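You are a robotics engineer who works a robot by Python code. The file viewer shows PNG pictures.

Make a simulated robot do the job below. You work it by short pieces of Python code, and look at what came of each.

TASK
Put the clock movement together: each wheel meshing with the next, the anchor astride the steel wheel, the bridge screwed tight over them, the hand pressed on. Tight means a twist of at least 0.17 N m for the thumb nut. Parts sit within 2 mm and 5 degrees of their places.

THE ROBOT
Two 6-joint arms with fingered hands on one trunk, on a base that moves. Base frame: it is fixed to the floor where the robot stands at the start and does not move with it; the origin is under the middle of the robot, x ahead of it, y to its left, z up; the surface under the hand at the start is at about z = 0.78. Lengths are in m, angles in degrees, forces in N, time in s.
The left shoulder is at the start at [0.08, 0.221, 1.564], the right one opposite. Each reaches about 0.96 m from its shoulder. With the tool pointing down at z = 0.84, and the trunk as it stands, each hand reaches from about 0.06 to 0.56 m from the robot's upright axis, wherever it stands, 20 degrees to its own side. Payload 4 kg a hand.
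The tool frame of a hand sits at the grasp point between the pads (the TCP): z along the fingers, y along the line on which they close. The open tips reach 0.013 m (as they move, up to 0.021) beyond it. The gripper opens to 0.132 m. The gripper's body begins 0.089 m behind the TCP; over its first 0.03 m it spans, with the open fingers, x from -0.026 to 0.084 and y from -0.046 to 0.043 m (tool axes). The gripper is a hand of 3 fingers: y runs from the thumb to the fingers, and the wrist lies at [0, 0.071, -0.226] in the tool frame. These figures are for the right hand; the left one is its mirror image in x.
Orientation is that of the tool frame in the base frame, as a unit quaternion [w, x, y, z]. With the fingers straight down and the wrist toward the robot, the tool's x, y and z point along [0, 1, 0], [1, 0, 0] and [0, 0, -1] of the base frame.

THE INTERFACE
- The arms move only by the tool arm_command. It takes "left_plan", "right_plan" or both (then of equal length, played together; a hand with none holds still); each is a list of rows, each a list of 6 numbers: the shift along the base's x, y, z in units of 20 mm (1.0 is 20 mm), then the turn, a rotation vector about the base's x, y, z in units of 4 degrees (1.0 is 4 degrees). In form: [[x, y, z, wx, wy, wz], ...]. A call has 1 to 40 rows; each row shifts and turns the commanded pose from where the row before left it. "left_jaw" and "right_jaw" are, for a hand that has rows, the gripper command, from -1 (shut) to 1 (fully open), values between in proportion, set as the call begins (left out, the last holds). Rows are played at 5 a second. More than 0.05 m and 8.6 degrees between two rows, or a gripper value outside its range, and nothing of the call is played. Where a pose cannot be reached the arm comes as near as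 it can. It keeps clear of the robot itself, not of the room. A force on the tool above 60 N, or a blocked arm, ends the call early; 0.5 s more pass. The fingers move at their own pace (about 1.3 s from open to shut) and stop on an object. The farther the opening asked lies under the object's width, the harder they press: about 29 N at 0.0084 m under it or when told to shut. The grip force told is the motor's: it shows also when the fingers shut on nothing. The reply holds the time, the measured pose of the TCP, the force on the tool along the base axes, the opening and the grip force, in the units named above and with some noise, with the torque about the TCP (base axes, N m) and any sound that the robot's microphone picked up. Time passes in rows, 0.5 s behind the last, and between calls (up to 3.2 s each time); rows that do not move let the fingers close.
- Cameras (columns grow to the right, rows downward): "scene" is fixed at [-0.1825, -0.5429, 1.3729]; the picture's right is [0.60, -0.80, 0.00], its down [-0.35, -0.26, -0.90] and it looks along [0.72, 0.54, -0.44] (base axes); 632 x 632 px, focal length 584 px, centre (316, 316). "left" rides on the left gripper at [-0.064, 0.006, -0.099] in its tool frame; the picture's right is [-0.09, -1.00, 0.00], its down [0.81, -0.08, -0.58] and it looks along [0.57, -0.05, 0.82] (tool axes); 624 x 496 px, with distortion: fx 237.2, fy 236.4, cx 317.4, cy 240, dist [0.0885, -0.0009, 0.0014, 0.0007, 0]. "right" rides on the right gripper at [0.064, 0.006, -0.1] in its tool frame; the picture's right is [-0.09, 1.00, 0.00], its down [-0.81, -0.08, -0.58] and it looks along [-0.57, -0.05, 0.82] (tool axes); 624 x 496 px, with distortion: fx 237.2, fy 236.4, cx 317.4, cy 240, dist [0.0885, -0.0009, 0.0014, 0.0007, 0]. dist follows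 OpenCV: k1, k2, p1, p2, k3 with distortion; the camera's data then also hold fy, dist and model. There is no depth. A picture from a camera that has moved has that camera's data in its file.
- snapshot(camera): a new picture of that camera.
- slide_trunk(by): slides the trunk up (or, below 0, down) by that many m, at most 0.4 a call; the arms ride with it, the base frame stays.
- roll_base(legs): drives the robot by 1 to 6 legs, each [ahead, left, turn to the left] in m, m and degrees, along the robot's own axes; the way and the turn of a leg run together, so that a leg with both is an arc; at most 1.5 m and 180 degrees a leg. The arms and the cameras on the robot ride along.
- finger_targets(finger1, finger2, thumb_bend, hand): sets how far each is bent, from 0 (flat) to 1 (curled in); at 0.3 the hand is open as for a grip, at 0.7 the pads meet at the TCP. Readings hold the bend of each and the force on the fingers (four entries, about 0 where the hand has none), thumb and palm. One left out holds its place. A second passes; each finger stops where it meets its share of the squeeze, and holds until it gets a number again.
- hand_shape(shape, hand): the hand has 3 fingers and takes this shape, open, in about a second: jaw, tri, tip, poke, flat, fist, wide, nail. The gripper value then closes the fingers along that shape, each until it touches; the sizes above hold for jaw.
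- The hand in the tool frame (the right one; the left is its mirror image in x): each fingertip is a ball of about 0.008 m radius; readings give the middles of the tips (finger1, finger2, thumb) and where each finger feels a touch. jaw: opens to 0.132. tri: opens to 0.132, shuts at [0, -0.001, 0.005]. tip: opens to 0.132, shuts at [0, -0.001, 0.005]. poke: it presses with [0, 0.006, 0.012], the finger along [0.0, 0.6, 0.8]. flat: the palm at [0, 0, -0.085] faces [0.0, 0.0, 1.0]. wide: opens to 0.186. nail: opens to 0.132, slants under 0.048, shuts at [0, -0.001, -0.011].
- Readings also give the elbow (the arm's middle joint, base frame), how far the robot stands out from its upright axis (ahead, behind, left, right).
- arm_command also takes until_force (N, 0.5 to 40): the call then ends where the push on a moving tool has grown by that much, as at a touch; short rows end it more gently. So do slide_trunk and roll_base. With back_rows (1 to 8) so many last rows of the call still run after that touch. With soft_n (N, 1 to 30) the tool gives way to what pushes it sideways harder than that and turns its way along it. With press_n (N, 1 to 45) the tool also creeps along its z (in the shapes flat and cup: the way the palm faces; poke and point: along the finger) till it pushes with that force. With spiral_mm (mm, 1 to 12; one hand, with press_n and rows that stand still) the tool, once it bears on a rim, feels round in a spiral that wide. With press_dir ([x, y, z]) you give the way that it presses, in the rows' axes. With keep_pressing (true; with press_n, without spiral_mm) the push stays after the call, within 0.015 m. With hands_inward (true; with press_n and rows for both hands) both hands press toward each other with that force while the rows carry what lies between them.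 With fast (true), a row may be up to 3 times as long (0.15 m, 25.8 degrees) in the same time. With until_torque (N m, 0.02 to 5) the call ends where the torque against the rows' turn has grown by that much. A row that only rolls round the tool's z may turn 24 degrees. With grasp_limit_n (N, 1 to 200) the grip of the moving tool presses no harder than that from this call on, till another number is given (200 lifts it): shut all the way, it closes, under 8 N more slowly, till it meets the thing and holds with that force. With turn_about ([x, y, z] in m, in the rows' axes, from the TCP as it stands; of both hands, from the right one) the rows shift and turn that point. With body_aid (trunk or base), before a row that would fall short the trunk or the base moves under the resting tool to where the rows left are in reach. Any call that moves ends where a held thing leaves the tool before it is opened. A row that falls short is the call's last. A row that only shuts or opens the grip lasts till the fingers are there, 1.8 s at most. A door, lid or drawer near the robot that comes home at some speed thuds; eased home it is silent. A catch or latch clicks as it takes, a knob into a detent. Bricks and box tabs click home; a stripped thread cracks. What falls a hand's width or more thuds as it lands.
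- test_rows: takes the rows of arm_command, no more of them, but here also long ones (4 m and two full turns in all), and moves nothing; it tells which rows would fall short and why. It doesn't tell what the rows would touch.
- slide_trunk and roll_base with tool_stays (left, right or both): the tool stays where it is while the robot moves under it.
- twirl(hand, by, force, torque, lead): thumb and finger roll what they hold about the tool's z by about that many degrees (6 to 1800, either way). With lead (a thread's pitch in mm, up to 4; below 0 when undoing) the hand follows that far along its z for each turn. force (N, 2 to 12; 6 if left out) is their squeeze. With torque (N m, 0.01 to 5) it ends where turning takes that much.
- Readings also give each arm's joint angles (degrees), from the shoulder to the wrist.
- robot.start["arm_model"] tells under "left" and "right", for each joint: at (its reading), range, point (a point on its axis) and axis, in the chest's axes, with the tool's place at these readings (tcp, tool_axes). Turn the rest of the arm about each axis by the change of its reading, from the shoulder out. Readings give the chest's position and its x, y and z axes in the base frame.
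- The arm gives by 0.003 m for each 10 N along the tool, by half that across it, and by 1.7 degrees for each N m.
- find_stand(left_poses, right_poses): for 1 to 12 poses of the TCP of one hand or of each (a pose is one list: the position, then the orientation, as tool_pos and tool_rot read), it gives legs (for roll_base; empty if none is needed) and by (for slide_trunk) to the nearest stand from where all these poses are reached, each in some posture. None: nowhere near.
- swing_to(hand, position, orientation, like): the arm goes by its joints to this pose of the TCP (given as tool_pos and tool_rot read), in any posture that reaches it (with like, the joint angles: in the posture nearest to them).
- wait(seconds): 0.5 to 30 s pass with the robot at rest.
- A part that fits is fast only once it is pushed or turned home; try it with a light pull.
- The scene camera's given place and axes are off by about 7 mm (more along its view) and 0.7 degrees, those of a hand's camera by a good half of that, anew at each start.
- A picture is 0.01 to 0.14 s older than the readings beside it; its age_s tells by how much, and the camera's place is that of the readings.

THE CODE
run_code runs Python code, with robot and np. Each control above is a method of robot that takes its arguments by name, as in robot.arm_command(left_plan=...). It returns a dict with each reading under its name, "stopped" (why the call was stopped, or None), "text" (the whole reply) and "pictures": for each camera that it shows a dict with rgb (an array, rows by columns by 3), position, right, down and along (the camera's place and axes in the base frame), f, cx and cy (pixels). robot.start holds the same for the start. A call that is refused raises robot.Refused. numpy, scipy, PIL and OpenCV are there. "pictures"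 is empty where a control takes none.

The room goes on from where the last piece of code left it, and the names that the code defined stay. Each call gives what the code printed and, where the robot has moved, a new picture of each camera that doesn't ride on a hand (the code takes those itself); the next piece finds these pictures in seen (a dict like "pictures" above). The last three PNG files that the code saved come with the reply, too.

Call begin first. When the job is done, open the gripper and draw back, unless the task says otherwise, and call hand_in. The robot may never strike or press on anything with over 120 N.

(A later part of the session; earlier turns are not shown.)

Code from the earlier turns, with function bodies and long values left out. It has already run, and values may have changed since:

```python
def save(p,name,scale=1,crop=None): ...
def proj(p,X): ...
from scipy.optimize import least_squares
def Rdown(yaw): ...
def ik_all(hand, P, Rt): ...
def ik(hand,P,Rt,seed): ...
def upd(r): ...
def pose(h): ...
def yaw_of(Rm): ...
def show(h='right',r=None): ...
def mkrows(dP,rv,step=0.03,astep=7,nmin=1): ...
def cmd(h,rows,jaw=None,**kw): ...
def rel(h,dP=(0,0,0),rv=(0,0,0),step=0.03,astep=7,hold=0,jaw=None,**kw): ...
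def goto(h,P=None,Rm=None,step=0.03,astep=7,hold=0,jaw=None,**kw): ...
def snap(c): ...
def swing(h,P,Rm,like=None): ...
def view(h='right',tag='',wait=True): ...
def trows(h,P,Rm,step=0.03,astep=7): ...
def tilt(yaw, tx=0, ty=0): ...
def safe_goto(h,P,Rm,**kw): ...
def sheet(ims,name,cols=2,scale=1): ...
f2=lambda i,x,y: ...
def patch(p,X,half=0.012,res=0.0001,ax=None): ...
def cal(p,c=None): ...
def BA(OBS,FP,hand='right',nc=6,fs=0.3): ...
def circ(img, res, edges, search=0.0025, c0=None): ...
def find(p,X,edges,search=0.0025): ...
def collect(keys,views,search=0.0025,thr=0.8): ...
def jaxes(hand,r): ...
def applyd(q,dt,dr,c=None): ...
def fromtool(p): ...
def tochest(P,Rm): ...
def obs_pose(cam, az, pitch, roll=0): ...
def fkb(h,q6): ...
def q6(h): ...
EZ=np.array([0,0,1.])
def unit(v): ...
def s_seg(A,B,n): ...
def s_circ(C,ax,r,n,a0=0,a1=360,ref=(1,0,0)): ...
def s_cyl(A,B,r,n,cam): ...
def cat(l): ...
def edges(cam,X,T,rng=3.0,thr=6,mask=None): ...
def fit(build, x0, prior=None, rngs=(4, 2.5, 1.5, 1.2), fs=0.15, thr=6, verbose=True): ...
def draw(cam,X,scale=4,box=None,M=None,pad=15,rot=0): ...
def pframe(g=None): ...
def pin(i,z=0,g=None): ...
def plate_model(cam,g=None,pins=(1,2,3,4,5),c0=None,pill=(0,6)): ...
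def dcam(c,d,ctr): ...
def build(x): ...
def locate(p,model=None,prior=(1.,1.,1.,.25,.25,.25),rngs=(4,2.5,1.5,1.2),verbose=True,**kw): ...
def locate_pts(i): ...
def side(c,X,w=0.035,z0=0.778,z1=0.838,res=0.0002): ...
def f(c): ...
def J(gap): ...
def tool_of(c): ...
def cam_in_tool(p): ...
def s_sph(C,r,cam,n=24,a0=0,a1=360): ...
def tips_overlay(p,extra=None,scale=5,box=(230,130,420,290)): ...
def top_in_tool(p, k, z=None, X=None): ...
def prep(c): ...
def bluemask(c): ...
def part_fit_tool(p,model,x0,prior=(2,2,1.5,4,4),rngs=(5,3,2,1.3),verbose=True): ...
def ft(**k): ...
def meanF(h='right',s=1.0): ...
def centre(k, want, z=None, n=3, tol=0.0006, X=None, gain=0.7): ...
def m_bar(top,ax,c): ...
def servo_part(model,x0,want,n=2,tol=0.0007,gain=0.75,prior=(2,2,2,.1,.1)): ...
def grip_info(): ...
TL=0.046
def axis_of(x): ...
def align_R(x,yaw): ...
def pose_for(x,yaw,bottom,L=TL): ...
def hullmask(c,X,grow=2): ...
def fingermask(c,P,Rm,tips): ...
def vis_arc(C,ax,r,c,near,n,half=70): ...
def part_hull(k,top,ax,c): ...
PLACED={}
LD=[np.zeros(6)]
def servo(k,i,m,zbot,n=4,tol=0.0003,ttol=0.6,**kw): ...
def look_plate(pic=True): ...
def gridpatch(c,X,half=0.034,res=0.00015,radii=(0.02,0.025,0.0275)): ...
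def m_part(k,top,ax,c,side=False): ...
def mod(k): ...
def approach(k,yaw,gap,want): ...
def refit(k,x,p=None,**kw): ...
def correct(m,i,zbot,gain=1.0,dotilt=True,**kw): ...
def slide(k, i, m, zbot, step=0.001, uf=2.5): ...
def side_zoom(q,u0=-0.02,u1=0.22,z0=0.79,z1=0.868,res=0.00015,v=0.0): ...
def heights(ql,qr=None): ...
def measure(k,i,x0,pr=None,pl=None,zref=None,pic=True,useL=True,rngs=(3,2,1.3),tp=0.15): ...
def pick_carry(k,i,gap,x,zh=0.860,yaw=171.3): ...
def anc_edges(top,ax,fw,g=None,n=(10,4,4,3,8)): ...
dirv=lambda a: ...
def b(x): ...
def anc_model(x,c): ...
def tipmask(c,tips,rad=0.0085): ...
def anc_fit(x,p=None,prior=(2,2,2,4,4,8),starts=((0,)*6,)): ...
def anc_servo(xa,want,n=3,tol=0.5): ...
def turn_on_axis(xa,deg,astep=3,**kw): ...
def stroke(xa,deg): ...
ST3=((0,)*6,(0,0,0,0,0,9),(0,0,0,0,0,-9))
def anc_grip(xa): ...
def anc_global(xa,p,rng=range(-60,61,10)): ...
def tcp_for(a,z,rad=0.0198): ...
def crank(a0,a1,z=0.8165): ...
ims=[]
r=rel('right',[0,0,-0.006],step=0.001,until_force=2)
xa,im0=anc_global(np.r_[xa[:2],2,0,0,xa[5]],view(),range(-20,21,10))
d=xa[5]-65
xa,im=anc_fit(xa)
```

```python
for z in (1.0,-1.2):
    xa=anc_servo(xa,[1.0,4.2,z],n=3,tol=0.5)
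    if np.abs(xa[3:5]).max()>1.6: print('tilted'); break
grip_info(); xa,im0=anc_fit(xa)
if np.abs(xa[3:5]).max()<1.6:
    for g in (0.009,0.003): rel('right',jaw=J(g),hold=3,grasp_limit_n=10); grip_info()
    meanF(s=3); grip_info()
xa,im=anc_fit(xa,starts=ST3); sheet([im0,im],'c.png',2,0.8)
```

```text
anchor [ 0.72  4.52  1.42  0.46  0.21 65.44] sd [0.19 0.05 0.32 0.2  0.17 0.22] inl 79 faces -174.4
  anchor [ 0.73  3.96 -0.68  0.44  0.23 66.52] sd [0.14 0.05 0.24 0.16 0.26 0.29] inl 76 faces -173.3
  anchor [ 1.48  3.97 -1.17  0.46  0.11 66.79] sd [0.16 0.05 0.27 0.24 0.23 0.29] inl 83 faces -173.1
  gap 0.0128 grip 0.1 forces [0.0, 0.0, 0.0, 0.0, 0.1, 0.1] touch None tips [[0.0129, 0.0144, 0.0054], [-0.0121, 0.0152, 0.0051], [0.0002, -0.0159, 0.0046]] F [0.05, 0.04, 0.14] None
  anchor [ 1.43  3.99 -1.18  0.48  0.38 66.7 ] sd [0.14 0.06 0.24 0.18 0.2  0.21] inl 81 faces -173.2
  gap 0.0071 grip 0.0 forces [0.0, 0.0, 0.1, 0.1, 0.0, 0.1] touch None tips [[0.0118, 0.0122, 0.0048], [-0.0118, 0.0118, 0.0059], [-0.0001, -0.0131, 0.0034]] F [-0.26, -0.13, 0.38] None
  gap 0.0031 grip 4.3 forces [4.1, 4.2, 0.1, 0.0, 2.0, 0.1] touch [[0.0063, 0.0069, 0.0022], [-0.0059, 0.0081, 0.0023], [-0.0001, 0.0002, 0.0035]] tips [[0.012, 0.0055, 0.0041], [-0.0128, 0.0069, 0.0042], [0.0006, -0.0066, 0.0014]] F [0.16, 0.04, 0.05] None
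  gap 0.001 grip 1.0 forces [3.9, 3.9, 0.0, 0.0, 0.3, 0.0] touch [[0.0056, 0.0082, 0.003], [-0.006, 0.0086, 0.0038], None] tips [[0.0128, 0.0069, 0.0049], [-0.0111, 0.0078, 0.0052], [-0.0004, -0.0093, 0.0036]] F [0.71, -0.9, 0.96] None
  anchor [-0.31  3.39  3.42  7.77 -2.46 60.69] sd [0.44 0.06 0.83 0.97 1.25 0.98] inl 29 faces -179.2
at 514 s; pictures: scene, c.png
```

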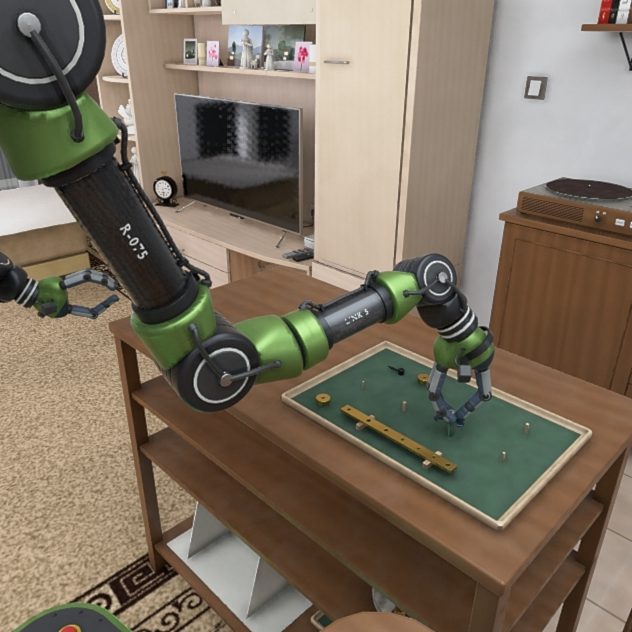

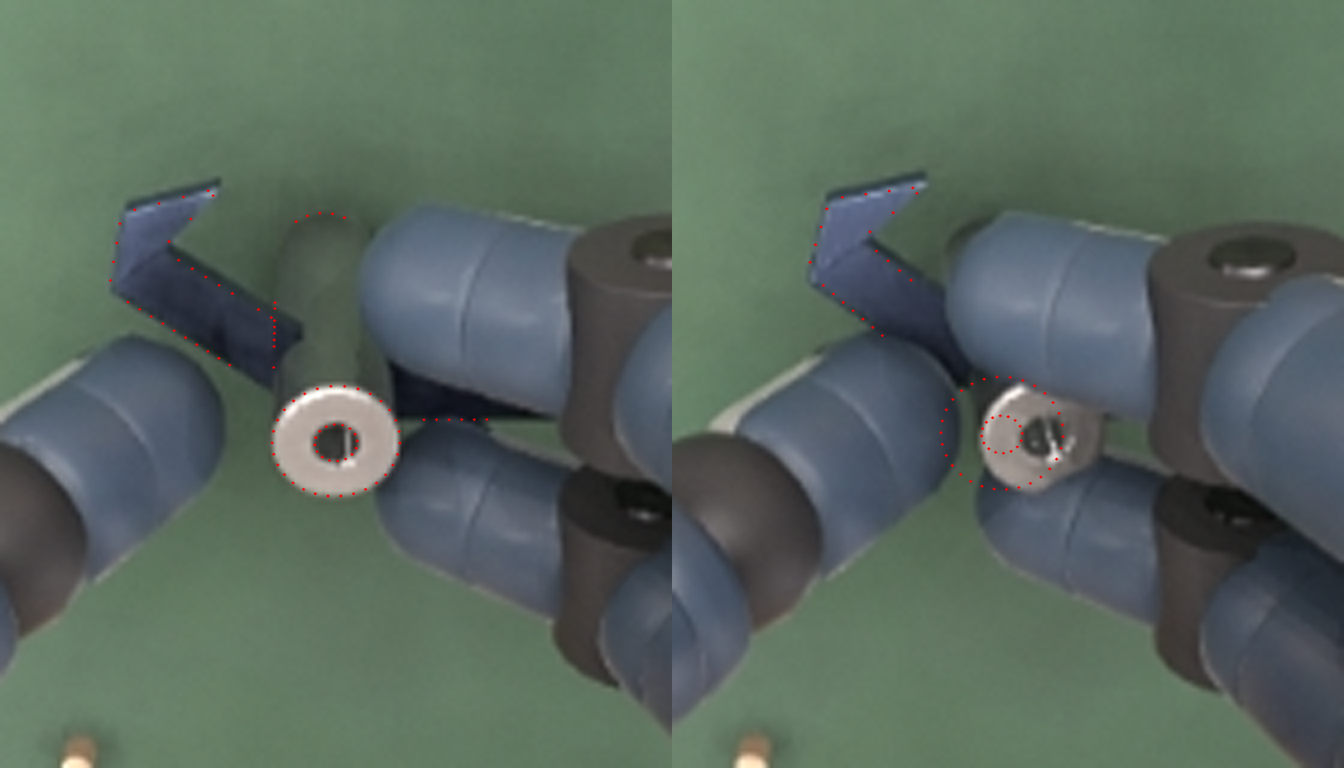

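```python
xa,im0=anc_fit([1,8.3,-0.5,0.5,5,65],prior=(1,1,1,2,2,5))
P,Rm=pose('right'); rel('right',Rm@np.array([0,0.001*(xa[1]-4.0),0]),step=0.001); print(meanF(s=2)); grip_info()
xa,im=anc_fit(np.r_[xa[:3],0.5,0,xa[5]],prior=(1,1,1,2,2,5),starts=((0,)*6,(0,0,0,0,2.5,0),(0,0,0,0,-2.5,0),(0,0,0,0,5,0))); sheet([im0,im],'c.png',2,0.8)
```

```text
anchor [ 0.81  7.27  0.78  1.16 10.86 60.09] sd [0.16 0.05 0.33 0.25 0.32 0.29] inl 54 faces -179.8
[ 0.51 -0.32  1.13]
  gap 0.0007 grip 0.9 forces [2.1, 2.7, 0.0, 0.1, 1.1, 0.1] touch [[0.0042, 0.0062, 0.0049], [-0.0056, 0.008, 0.0083], [-0.0001, -0.0028, 0.0066]] tips [[0.0128, 0.0069, 0.0049], [-0.0114, 0.0077, 0.0058], [0.0002, -0.0102, 0.0039]] F [0.51, -0.32, 1.13] None
  anchor [ 0.8   6.59  0.47  1.13  2.6  65.76] sd [0.28 0.08 0.49 1.11 0.92 0.75] inl 28 faces -174.1
at 518 s; pictures: scene, c.png
```

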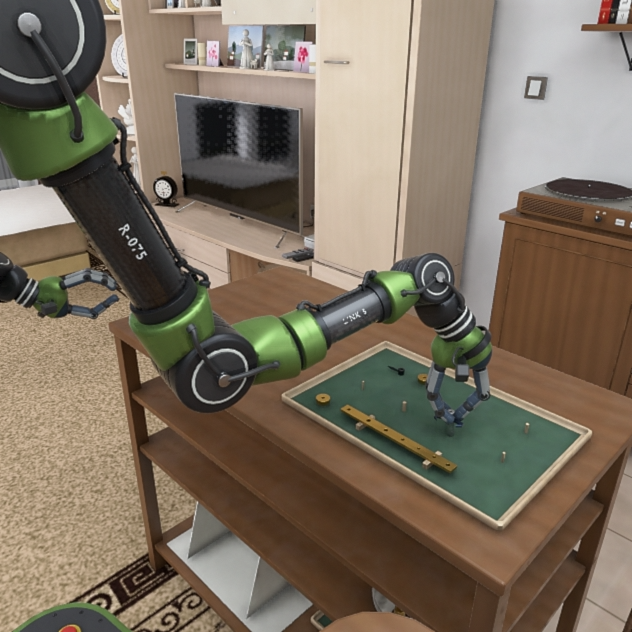

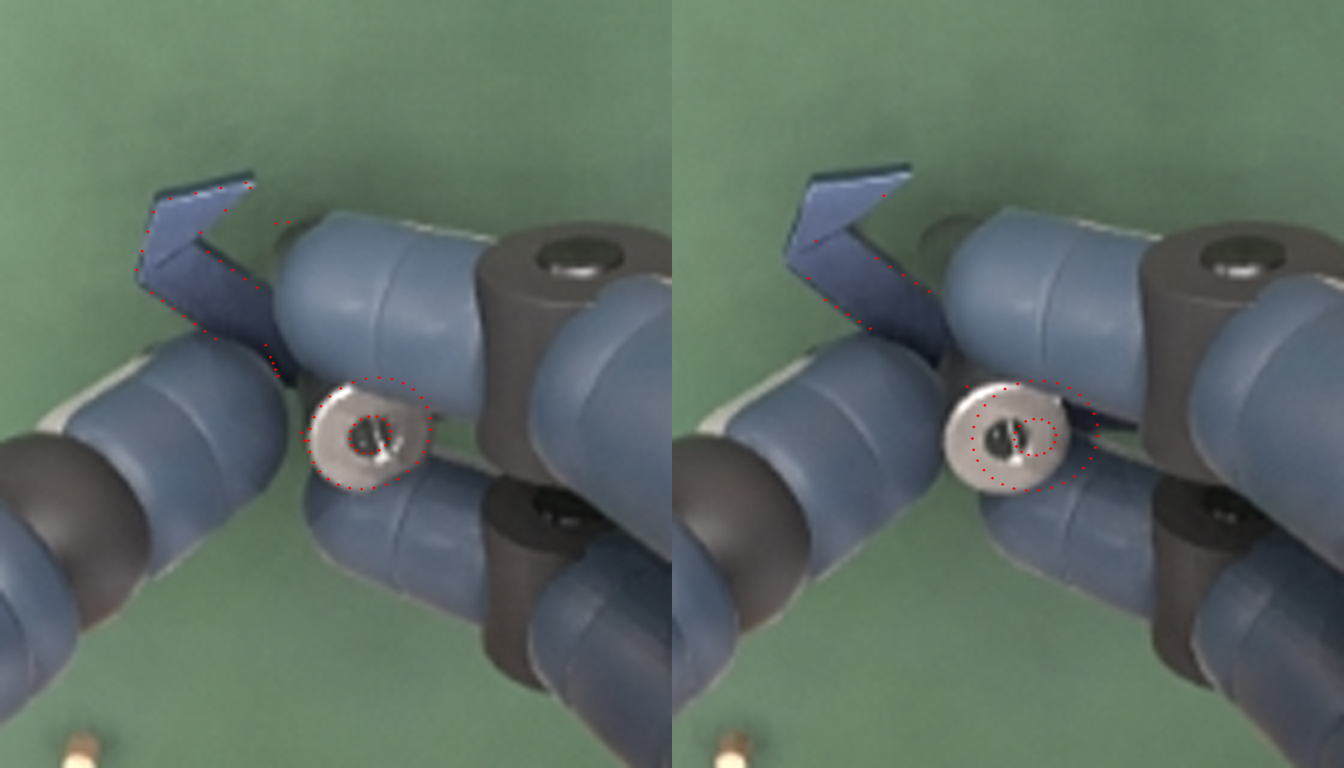

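```python
TS=[(0,dy,0,0,t,0) for t in (0,3,-3) for dy in (0,)]
xa,im0=anc_fit([1,3.7,0.3,0.5,5,58],prior=(1,1,1,2,3,5),starts=TS)
P,Rm=pose('right'); rel('right',Rm@np.array([0,-0.040*np.radians(min(xa[4],7)),0]),step=0.001); print(meanF(s=2)); grip_info()
xa,im=anc_fit(np.r_[xa[:3],0.5,0,xa[5]],prior=(1,1,1,2,3,5),starts=TS+[(0,1.5,0,0,0,0)]); sheet([im0,im],'c.png',2,0.8)
```

```text
anchor [ 1.48  3.92 -0.52  0.46  5.92 58.04] sd [0.17 0.05 0.28 0.2  0.24 0.26] inl 66 faces 178.2
[0.16 0.25 1.03]
  gap 0.0007 grip 0.9 forces [1.9, 2.5, 0.0, 0.0, 0.7, 0.0] touch [[0.0047, 0.006, 0.0058], [-0.0057, 0.0078, 0.0073], [-0.0009, -0.0014, 0.0046]] tips [[0.0118, 0.0073, 0.0056], [-0.0118, 0.009, 0.0058], [0.0002, -0.0102, 0.0039]] F [0.16, 0.25, 1.03] None
  anchor [ 1.31  3.72 -0.38  0.78  0.06 60.37] sd [0.15 0.06 0.27 0.18 0.43 0.41] inl 64 faces -179.5
at 522 s; pictures: scene, c.png
```

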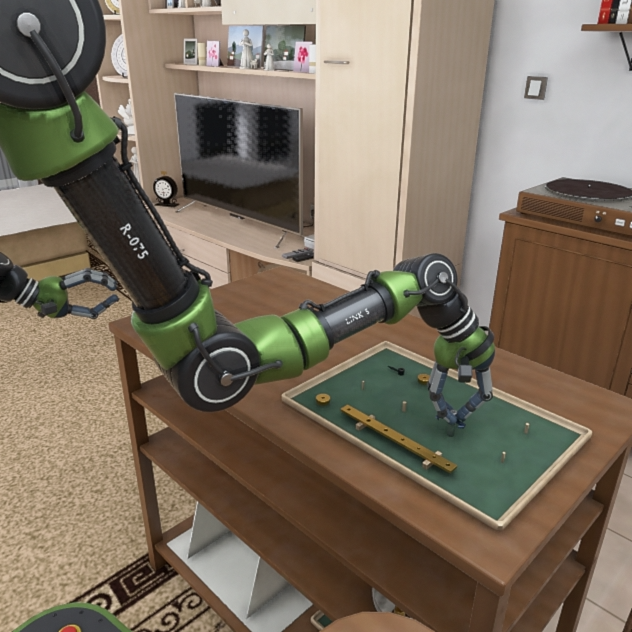

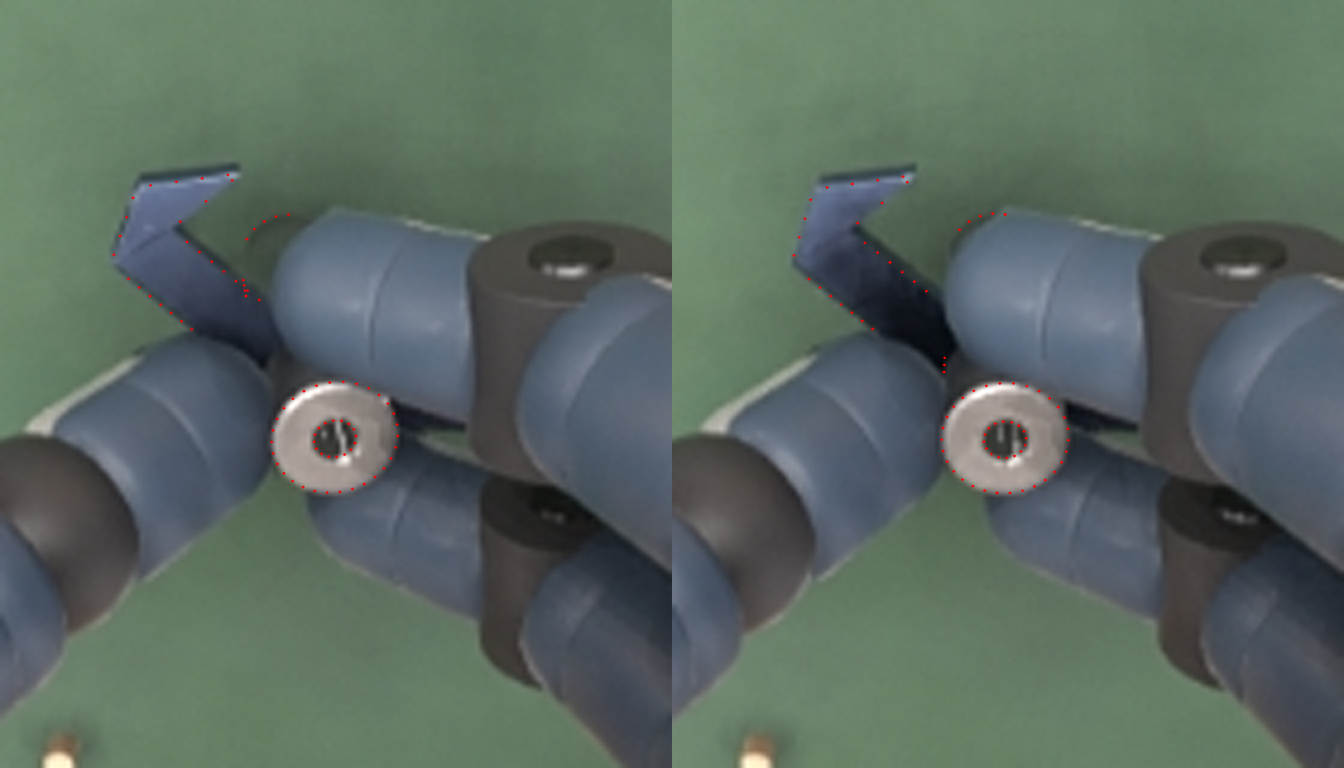

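```python
r=rel('right',[0,0,0.009],step=0.001); ims=[]
for i in range(2):
    F=meanF(s=3); grip_info(); xa,im=anc_fit(xa,prior=(1,1,1,2,3,5),starts=TS+[(0,0,1.5,0,0,0),(0,0,0,0,0,-7),(0,0,0,0,0,7)]); ims.append(im)
sheet(ims,'c.png',2,0.8)
```

```text
gap 0.0004 grip 0.5 forces [1.9, 2.0, 0.0, 0.0, 0.6, 0.1] touch [[0.005, 0.006, 0.0062], [-0.0061, 0.0055, 0.007], [-0.0012, -0.0025, 0.0039]] tips [[0.0118, 0.0073, 0.0056], [-0.0118, 0.009, 0.0058], [0.0002, -0.0102, 0.0039]] F [-0.02, -0.03, -0.53] None
  anchor [ 1.47  3.94 -0.26  0.6   1.01 59.83] sd [0.16 0.06 0.28 0.2  0.23 0.27] inl 68 faces 180.0
  gap 0.0004 grip 1.2 forces [1.8, 2.1, 0.0, 0.0, 0.6, 0.1] touch [[0.005, 0.0061, 0.0065], [-0.0053, 0.0066, 0.0072], [-0.0008, -0.002, 0.0045]] tips [[0.0118, 0.0073, 0.0056], [-0.0118, 0.009, 0.0058], [0.0002, -0.0102, 0.0039]] F [-0.04, 0.06, -0.31] None
  anchor [ 1.38  3.93 -0.11  0.76  1.38 59.43] sd [0.16 0.05 0.28 0.15 0.33 0.32] inl 68 faces 179.6
at 532 s; pictures: scene, c.png
```

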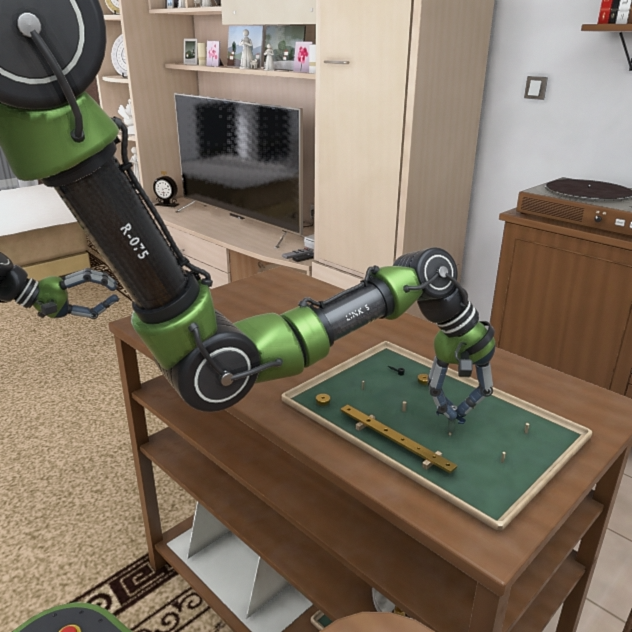

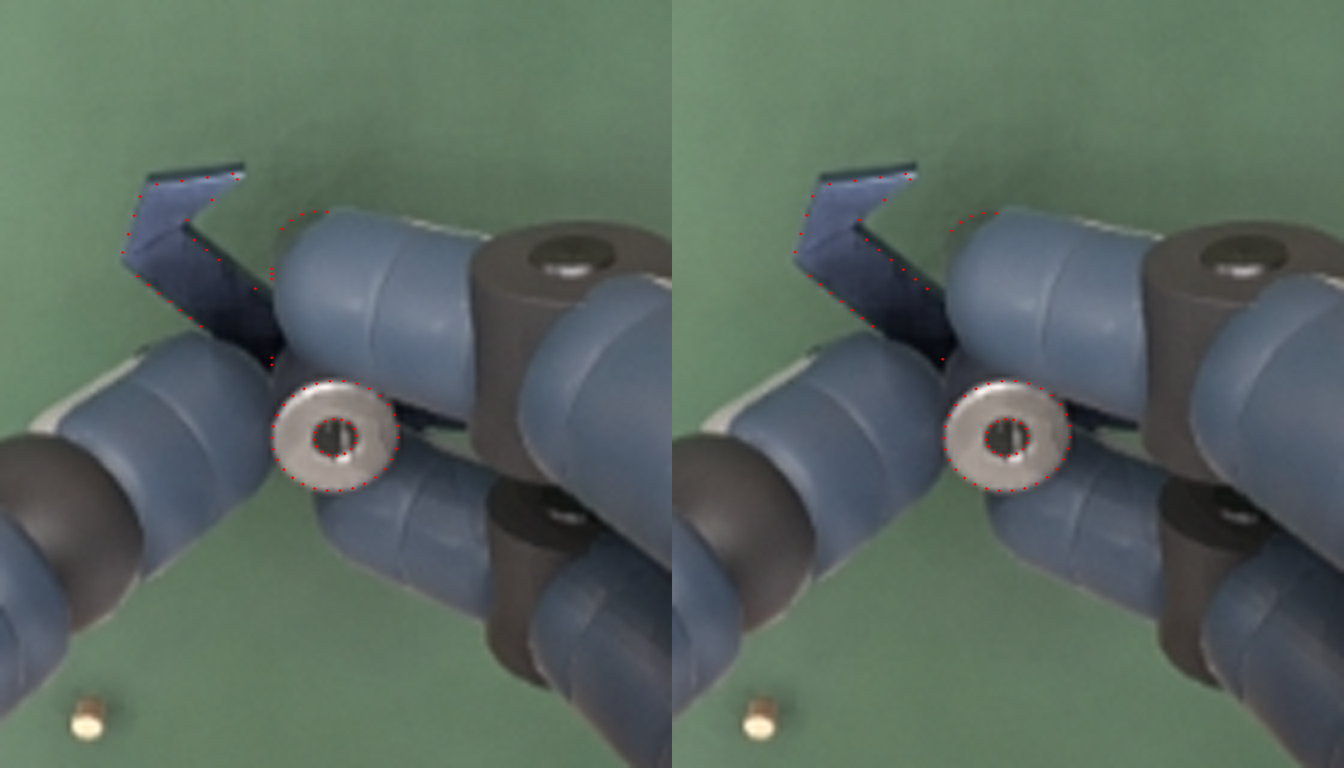

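```python
r=rel('right',[0,0,0.016],step=0.0015); xa,im=anc_fit(xa,prior=(1,1,1,2,3,5),starts=TS); grip_info()
rel('right',[0,0,0.065],step=0.008)
assert safe_goto('right',[0.59,0.10,0.92],Rdown(160),step=0.015,astep=3)
xa,im=anc_fit(xa,prior=(1,1,1,2,3,5),starts=TS); grip_info()
psi=261.35-xa[5]; P,Rm=pose_for(xa,psi,pin(5,0.875)); assert safe_goto('right',P,Rm,step=0.012,astep=3)
P,Rm=pose_for(xa,psi,pin(5,0.862)); assert safe_goto('right',P,Rm,step=0.004,until_force=2); show(); grip_info()
pr=view(); pl=view('left',wait=False); xa,im=anc_fit(xa,pr,prior=(1,1,1,2,3,5),starts=TS)
save(pr,'c.png',3,(170,40,470,340)); save(np.rot90(pl['rgb'],-1),'d.png',4,(240,260,496,490))
```

```text
anchor [ 1.61  4.03 -0.52  0.12  1.15 60.32] sd [0.15 0.06 0.28 0.28 0.15 0.24] inl 64 faces -179.6
  gap 0.0004 grip 0.7 forces [1.6, 1.9, 0.1, 0.0, 0.7, 0.0] touch [[0.0053, 0.0066, 0.0061], [-0.0065, 0.0067, 0.0068], [-0.0013, -0.0027, 0.003]] tips [[0.0118, 0.0073, 0.0056], [-0.0118, 0.009, 0.0058], [0.0002, -0.0102, 0.0039]] F [-0.13, -0.04, -0.03] None
  anchor [ 1.3   3.93 -0.13  0.12  2.05 58.87] sd [0.2  0.06 0.34 0.18 0.15 0.31] inl 64 faces -141.2
  gap 0.0004 grip 0.8 forces [1.7, 1.9, 0.0, 0.0, 0.8, 0.1] touch [[0.005, 0.0059, 0.0058], [-0.0066, 0.0064, 0.007], [-0.0008, -0.0026, 0.0037]] tips [[0.0118, 0.0073, 0.0056], [-0.0118, 0.009, 0.0058], [0.0002, -0.0102, 0.0039]] F [0.08, -0.24, -0.31] None
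right t 551.7 pos [0.5674 0.4277 0.9088] yaw -157.4 z [-0.029 -0.012 -1.   ] F [0.1, 0.4, -0.4] M [-0.03, -0.05, -0.01] gap 0.0004 grip 0.5 q [-46.0, 40.1, 0.0, 57.9, -16.4, -63.7, -154.1] stop: None
  gap 0.0004 grip 0.5 forces [1.6, 1.8, 0.1, 0.0, 0.7, 0.1] touch [[0.0049, 0.0054, 0.0062], [-0.0061, 0.0058, 0.0078], [-0.0013, -0.0015, 0.0032]] tips [[0.0118, 0.0073, 0.0056], [-0.0118, 0.009, 0.0058], [0.0002, -0.0102, 0.0039]] F None None
  anchor [ 1.22  3.93 -0.06  0.1   3.72 57.64] sd [0.13 0.05 0.24 0.21 0.19 0.34] inl 61 faces -99.8
at 552 s; pictures: scene, c.png, d.png
```

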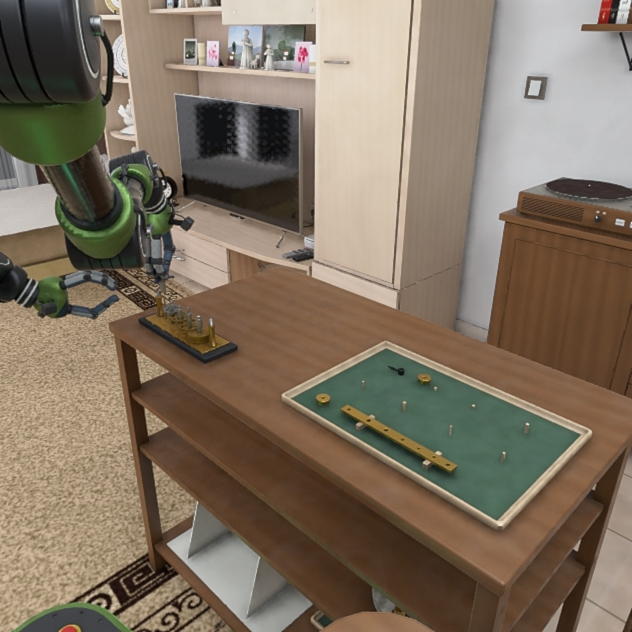

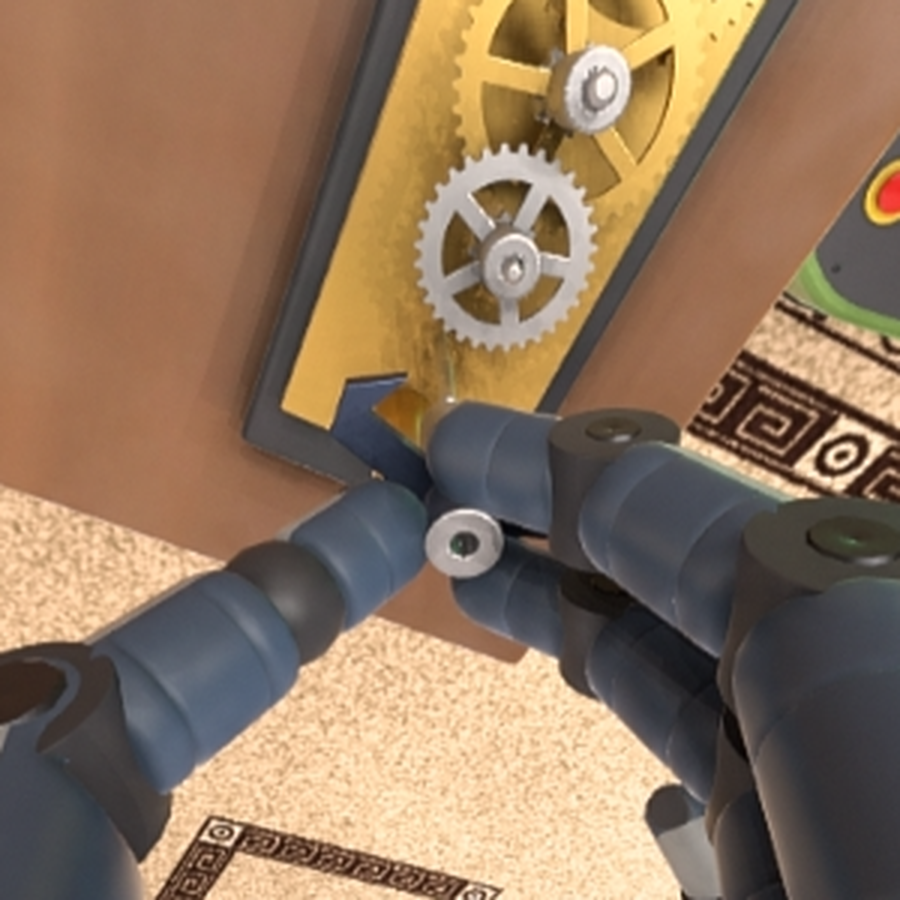

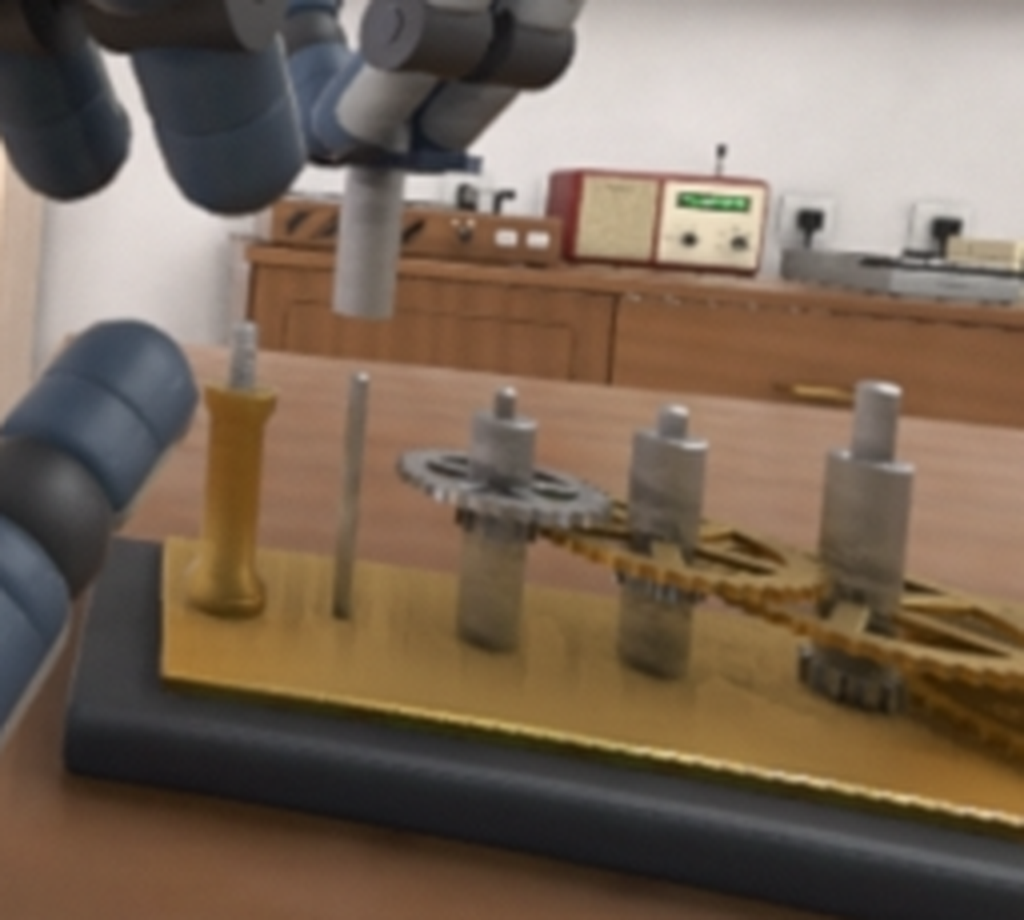

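```python
def loc_pair(pr,pl,x0,k='anc'):
    cr=prep(cal(pr)); cl=prep(cal(pl)); P,Rm=tool_of(cr); tips=pr['r']['right_fingertips']
    top=P+Rm@np.array(x0[:3])*1e-3; ax=Rm@axis_of(x0)
    for c in (cr,cl):
        fm=fingermask(c,P,Rm,tips)|bluemask(c)
        m=fm|part_hull(k,top,ax,c); c['pm']=m.copy()
        for kk,j in PLACED.items(): m=m|part_hull(kk,pin(j,0.797+TL),EZ,c)
        c['mask']=m; c['fm']=fm
    XR,TR=plate_model(cr); XL,TLl=plate_model(cl)
    XE,TE=cat([s_circ(pin(j,0.843),EZ,0.006,24) for kk,j in PLACED.items()]+[s_circ(pin(4,0.8305),EZ,0.0139,30)])
    xr,sr,_=fit(lambda x:[(dcam(cr,x,P),XR,TR),(dict(dcam(cr,x,P),mask=cr['pm']),XE,TE)],np.zeros(6),(.5,.5,.5,.02,.02,.02),verbose=False)
    xl,sl,_=fit(lambda x:[(dcam(cl,x,cl['P']),XL,TLl)],LD[0],(.3,.3,.3,.05,.05,.05),verbose=False)
    print('  dR',xr.round(2),'dL',xl.round(2))
    return dict(pr=pr,pl=pl,qr=dcam(cr,xr,P),ql=dcam(cl,xl,cl['P']),XR=np.r_[XR,XE],XL=XL)
def measure_anc(pairs,x0,prior=(1,1,1,2,3,5),i=5):
    S=[]
    for pp in pairs:
        c=prep(cam_in_tool(pp['pr'])); tips=pp['pr']['r']['right_fingertips']; top=np.array(x0[:3])*1e-3
        tm=hullmask(c,np.r_[s_circ(top,axis_of(x0),0.0063,20)[0],s_circ(top-axis_of(x0)*0.009,axis_of(x0),0.0063,20)[0]],1)
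        S.append((c,tipmask(c,tips)|tm,tool_of(pp['qr'])))
    def b(x):
        out=[]
        for j,(pp,(c,mk,(P,Rm))) in enumerate(zip(pairs,S)):
            X,T=anc_model(x,c); X=X[:-56];T=T[:-56]; top=P+Rm@x[:3]*1e-3+np.r_[x[6+2*j:8+2*j],0]*1e-3; ax=Rm@axis_of(x); l=dict(pp['ql'],mask=pp['ql']['fm'])
            out+=[(dict(c,mask=None),X[:46],T[:46]),(dict(c,mask=mk),X[46:],T[46:]),(l,*cat([s_cyl(top-ax*0.018,top-ax*0.045,0.006,24,l),vis_arc(top-ax*TL,ax,0.006,l,True,6,50)]))]
        return out
    n=len(pairs); x,sd,M=fit(b,np.r_[x0[:6],np.zeros(2*n)],list(prior)+[0.03]*(2*n),(3,2,1.3))
    pp=pairs[-1]; P,Rm=S[-1][2]; top=P+Rm@x[:3]*1e-3+np.r_[x[-2:],0]*1e-3; ax=Rm@axis_of(x); bot=top-ax*TL; O,U,V=pframe()
    at=top-ax*(top[2]-min(max(0.849,bot[2]),top[2]))/ax[2]; e=at-pin(i,at[2]); eb=bot-pin(i,bot[2]); face=(yaw_of(Rm)+x[5]-261.35+180)%360-180
    print('  anchor in tool',x.round(2),'sd',sd[:6].round(2))
    print('  offset u,v at pin top %.2f %.2f | bottom %.2f %.2f z %.1f | tilt u,v %.2f %.2f | facing error %.1f'%(e@U*1e3,e@V*1e3,eb@U*1e3,eb@V*1e3,bot[2]*1e3,np.degrees(ax@U),np.degrees(ax@V),face))
    B=b(x); ul=proj(pp['ql'],pin(i,0.85)); box=(int(ul[0]-65),int(ul[1]-80),int(ul[0]+75),int(ul[1]+50))
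    a=draw(pp['qr'],np.r_[(Rm@np.r_[B[-3][1],B[-2][1][M[-2][2]]].T).T+P,pp['XR'][-126:]],5,(240,80,400,270))
    sheet([a,draw(pp['ql'],np.r_[B[-1][1][M[-1][2]],pp['XL']],6,box,rot=-1)],'c.png')
    return dict(x=x[:6],e=e,bot=bot,top=top,ax=ax,qr=pp['qr'],ql=pp['ql'],face=face)
def pair(x0): 
    pr=view(); pl=view('left',wait=False); return loc_pair(pr,pl,x0)
A=loc_pair(pr,pl,xa)
rel('right',[0,0,0.003]); turn_on_axis(xa,-55); B_=pair(xa); turn_on_axis(xa,55); C_=pair(xa)
m=measure_anc([A,B_,C_],[1.3,3.93,-0.1,0.1,2.5,58.5])
```

```text
dR [ 0.98 -0.05 -0.19  0.    0.62  0.09] dL [ 3.04  0.69  0.31 -0.29  1.34 -0.43]
  dR [ 0.31 -0.78  1.03  0.    0.01 -0.  ] dL [ 3.04  0.62  0.37 -0.3   1.38 -0.43]
  dR [ 1.79 -0.77 -0.6   0.    0.61  0.02] dL [ 2.97  0.59  0.3  -0.29  1.29 -0.43]
  fit: n 358 of 474 med px 0.20 inl 0.81
  anchor in tool [ 0.82  3.93  0.68 -0.41  3.04 58.73 -0.   -0.    1.81  0.01  0.    0.01] sd [0.06 0.02 0.1  0.22 0.24 0.24]
  offset u,v at pin top 1.09 -1.52 | bottom 1.09 -1.52 z 864.6 | tilt u,v 0.03 0.29 | facing error -0.2
at 562 s; pictures: scene, c.png
```

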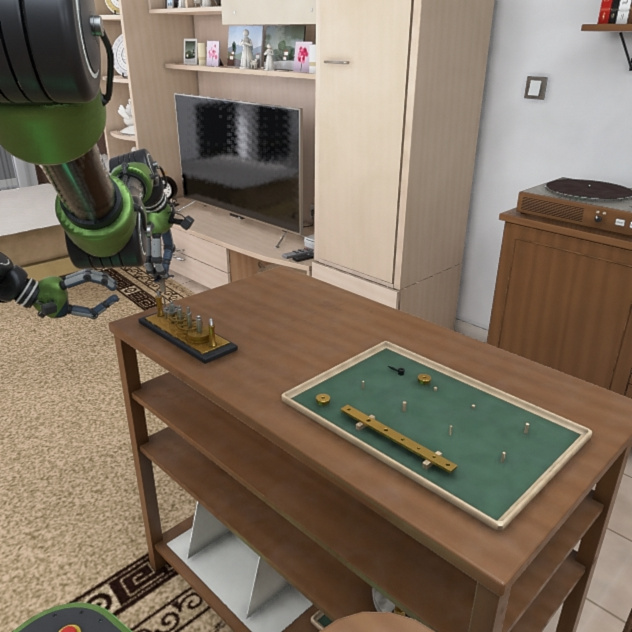

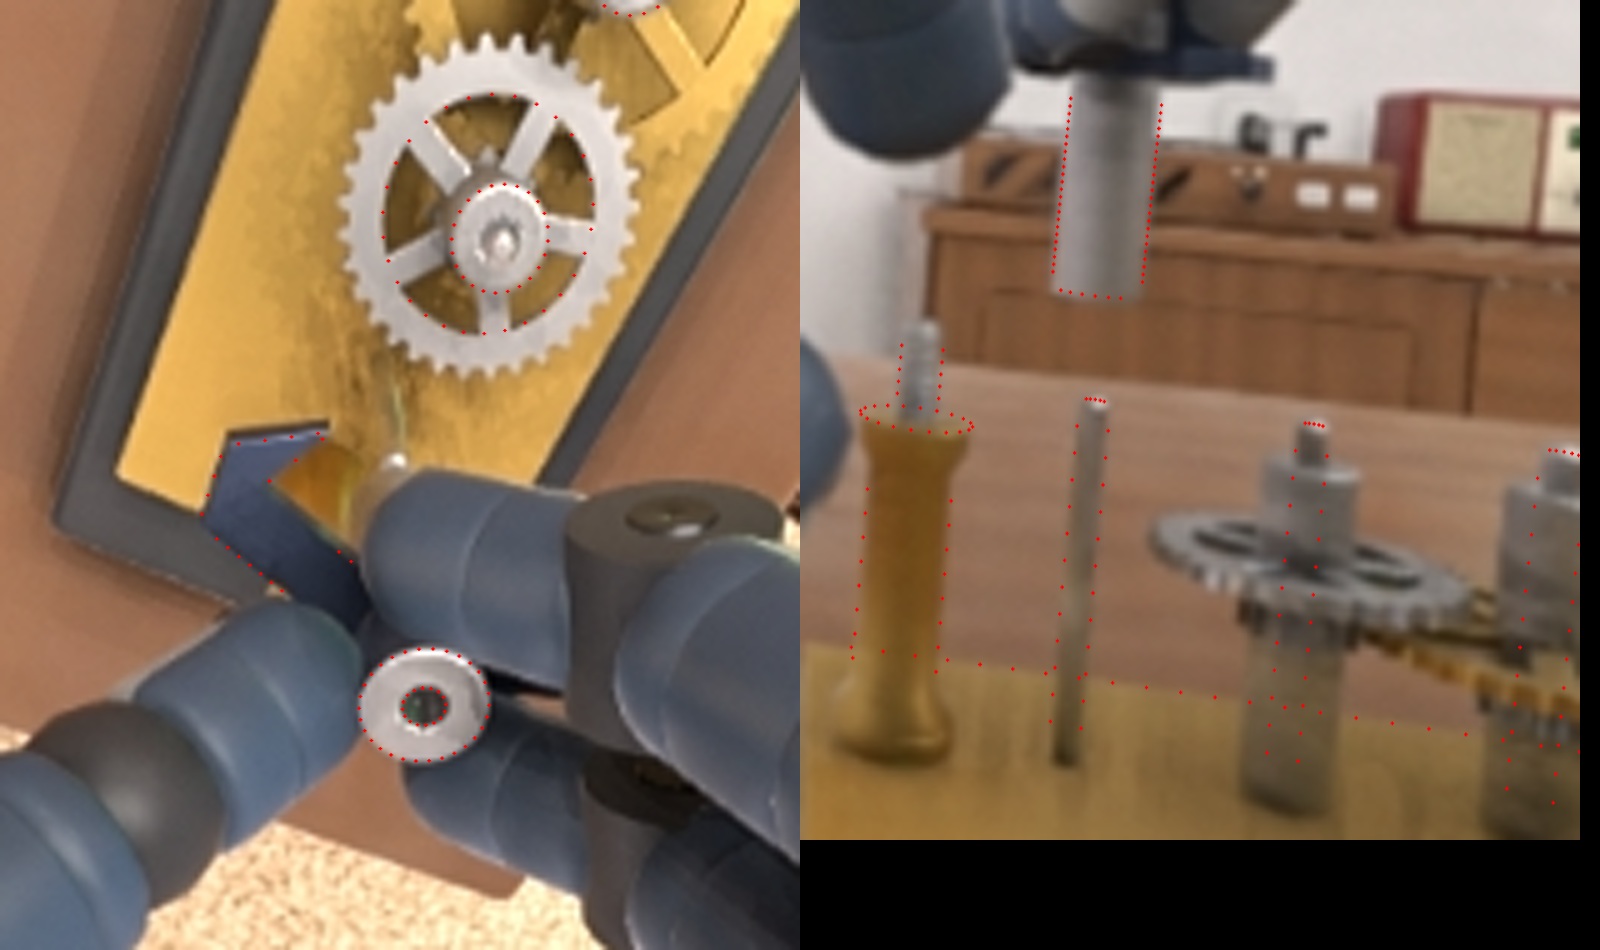

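```python
def fit(build,x0,prior=None,rngs=(4,2.5,1.5,1.2),fs=0.15,thr=6,verbose=True):
    x=np.array(x0,float); x0=x.copy()
    for rng in rngs:
        M=[edges(c,X,T,rng,thr,c.get('mask')) for c,X,T in build(x)]; s=fs*max(1,rng/1.2)*1.5
        def raw(y): return np.concatenate([((np.atleast_2d(proj(c,X))-u)*n).sum(1)[k] for (c,X,T),(u,n,k) in zip(build(y),M)])
        def f(y):
            e=raw(y); e=np.sign(e)*s*np.sqrt(np.log1p((e/s)**2))
            return e if prior is None else np.r_[e,(y-x0)/np.array(prior)*0.15]
        r=least_squares(f,x,x_scale='jac',max_nfev=25); x=r.x
    e=raw(x); sd=np.sqrt(np.diag(np.linalg.pinv(r.jac.T@r.jac)))*0.25
    if verbose: print('  fit: n',len(e),'of',sum(len(m[2]) for m in M),'med px %.2f'%np.median(np.abs(e)),'inl %.2f'%(np.abs(e)<0.4).mean())
    return x,sd,M
def loc_pair(pr,pl,x0,k='anc'):
    cr=prep(cal(pr)); cl=prep(cal(pl)); P,Rm=tool_of(cr); tips=pr['r']['right_fingertips']
    top=P+Rm@np.array(x0[:3])*1e-3; ax=Rm@axis_of(x0)
    for c in (cr,cl):
        fm=fingermask(c,P,Rm,tips)|bluemask(c)
        m=fm|part_hull(k,top,ax,c); c['pm']=m.copy()
        for kk,j in PLACED.items(): m=m|part_hull(kk,pin(j,0.797+TL),EZ,c)
        c['mask']=m; c['fm']=fm
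    XR,TR=plate_model(cr); XL,TLl=plate_model(cl)
    XE,TE=cat([s_circ(pin(j,0.843),EZ,0.006,24) for kk,j in PLACED.items()]+[s_circ(pin(4,0.8305),EZ,0.0139,30)])
    xr,sr,_=fit(lambda x:[(dcam(cr,x,P),XR,TR),(dict(dcam(cr,x,P),mask=cr['pm']),XE,TE)],np.zeros(6),(.3,.3,.3,.03,.03,.03),verbose=False)
    xl,sl,_=fit(lambda x:[(dcam(cl,x,cl['P']),XL,TLl)],np.zeros(6),(.3,.3,.3,.1,.1,.1),verbose=False)
    print('  dR',xr.round(2),'dL',xl.round(2))
    return dict(pr=pr,pl=pl,qr=dcam(cr,xr,P),ql=dcam(cl,xl,cl['P']),XR=np.r_[XR,XE],XL=XL)
import inspect
def measure_anc(pairs,x0,prior=(1,1,1,2,3,5),i=5):
    S=[]
    for pp in pairs:
        c=prep(cam_in_tool(pp['pr'])); tips=pp['pr']['r']['right_fingertips']; top=np.array(x0[:3])*1e-3
        tm=hullmask(c,np.r_[s_circ(top,axis_of(x0),0.0063,20)[0],s_circ(top-axis_of(x0)*0.009,axis_of(x0),0.0063,20)[0]],1)
        S.append((c,tipmask(c,tips,0.008)|tm,tool_of(pp['qr'])))
    def b(x):
        out=[]
        for j,(pp,(c,mk,(P,Rm))) in enumerate(zip(pairs,S)):
            X,T=anc_model(x,c); top=P+Rm@x[:3]*1e-3+np.r_[x[6+2*j:8+2*j],0]*1e-3; ax=Rm@axis_of(x); l=dict(pp['ql'],mask=pp['ql']['fm'])
            out+=[(dict(c,mask=None),X[:46],T[:46]),(dict(c,mask=mk),X[46:],T[46:]),(l,*cat([s_cyl(top-ax*0.018,top-ax*0.045,0.006,24,l),vis_arc(top-ax*TL,ax,0.006,l,True,6,50)]))]
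        return out
    n=len(pairs); x,sd,M=fit(b,np.r_[x0[:6],np.zeros(2*n)],list(prior)+[0.05]*(2*n),(3,2,1.3))
    pp=pairs[-1]; P,Rm=S[-1][2]; top=P+Rm@x[:3]*1e-3+np.r_[x[-2:],0]*1e-3; ax=Rm@axis_of(x); bot=top-ax*TL; O,U,V=pframe()
    at=top-ax*(top[2]-min(max(0.849,bot[2]),top[2]))/ax[2]; e=at-pin(i,at[2]); eb=bot-pin(i,bot[2]); face=(yaw_of(Rm)+x[5]-261.35+180)%360-180
    print('  anchor in tool',x.round(2),'sd',sd[:6].round(2))
    print('  offset u,v at pin top %.2f %.2f | bottom %.2f %.2f z %.1f | tilt u,v %.2f %.2f | facing error %.1f'%(e@U*1e3,e@V*1e3,eb@U*1e3,eb@V*1e3,bot[2]*1e3,np.degrees(ax@U),np.degrees(ax@V),face))
    B=b(x); ul=proj(pp['ql'],pin(i,0.85)); box=(int(ul[0]-65),int(ul[1]-80),int(ul[0]+75),int(ul[1]+50))
    a=draw(pp['qr'],np.r_[(Rm@np.r_[B[-3][1],B[-2][1][M[-2][2]]].T).T+P,pp['XR'][-126:],pin(i,0.849)[None]],6,(250,100,390,260))
    sheet([a,draw(pp['ql'],np.r_[B[-1][1][M[-1][2]],pp['XL']],6,box,rot=-1)],'c.png')
    return dict(x=x[:6],e=e,bot=bot,top=top,ax=ax,qr=pp['qr'],ql=pp['ql'],face=face)
x0=[1.3,3.93,-0.1,0.1,2.5,58.5]
A,B_,C_=[loc_pair(q['pr'],q['pl'],x0) for q in (A,B_,C_)]
measure_anc([B_],x0); measure_anc([C_],x0); m=measure_anc([A,B_,C_],x0)
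```

```text
dR [ 0.12 -0.01 -0.06  0.    0.1   0.01] dL [ 0.52 -0.22 -0.36 -0.08  0.21  0.24]
  dR [ 0.38 -0.77  0.93 -0.01  0.03 -0.  ] dL [ 0.44 -0.23 -0.22 -0.06  0.24  0.23]
  dR [ 0.93 -0.76 -0.38 -0.01  0.11  0.  ] dL [ 0.59 -0.24 -0.23 -0.09  0.29  0.21]
  fit: n 133 of 214 med px 0.20 inl 0.80
  anchor in tool [ 0.82  3.91  0.72 -0.83  1.04 60.61  0.02  0.07] sd [0.06 0.03 0.09 0.15 0.12 0.22]
  offset u,v at pin top 0.69 -0.58 | bottom 0.69 -0.58 z 865.3 | tilt u,v 0.35 -1.45 | facing error -53.3
  fit: n 145 of 214 med px 0.23 inl 0.74
  anchor in tool [ 0.95  3.97  0.44 -0.52  3.   58.5  -0.01  0.01] sd [0.07 0.03 0.12 0.13 0.12 0.23]
  offset u,v at pin top 0.79 -1.13 | bottom 0.79 -1.13 z 865.1 | tilt u,v 0.08 0.81 | facing error -0.4
  fit: n 420 of 642 med px 0.19 inl 0.78
  anchor in tool [ 1.01  3.93  0.36 -0.11  2.14 59.33  0.01  0.03 -0.01  0.01  0.03  0.11] sd [0.04 0.02 0.06 0.07 0.06 0.11]
  offset u,v at pin top 0.80 -0.45 | bottom 0.80 -0.45 z 865.1 | tilt u,v 0.17 -0.14 | facing error 0.4
at 562 s; pictures: c.png
```

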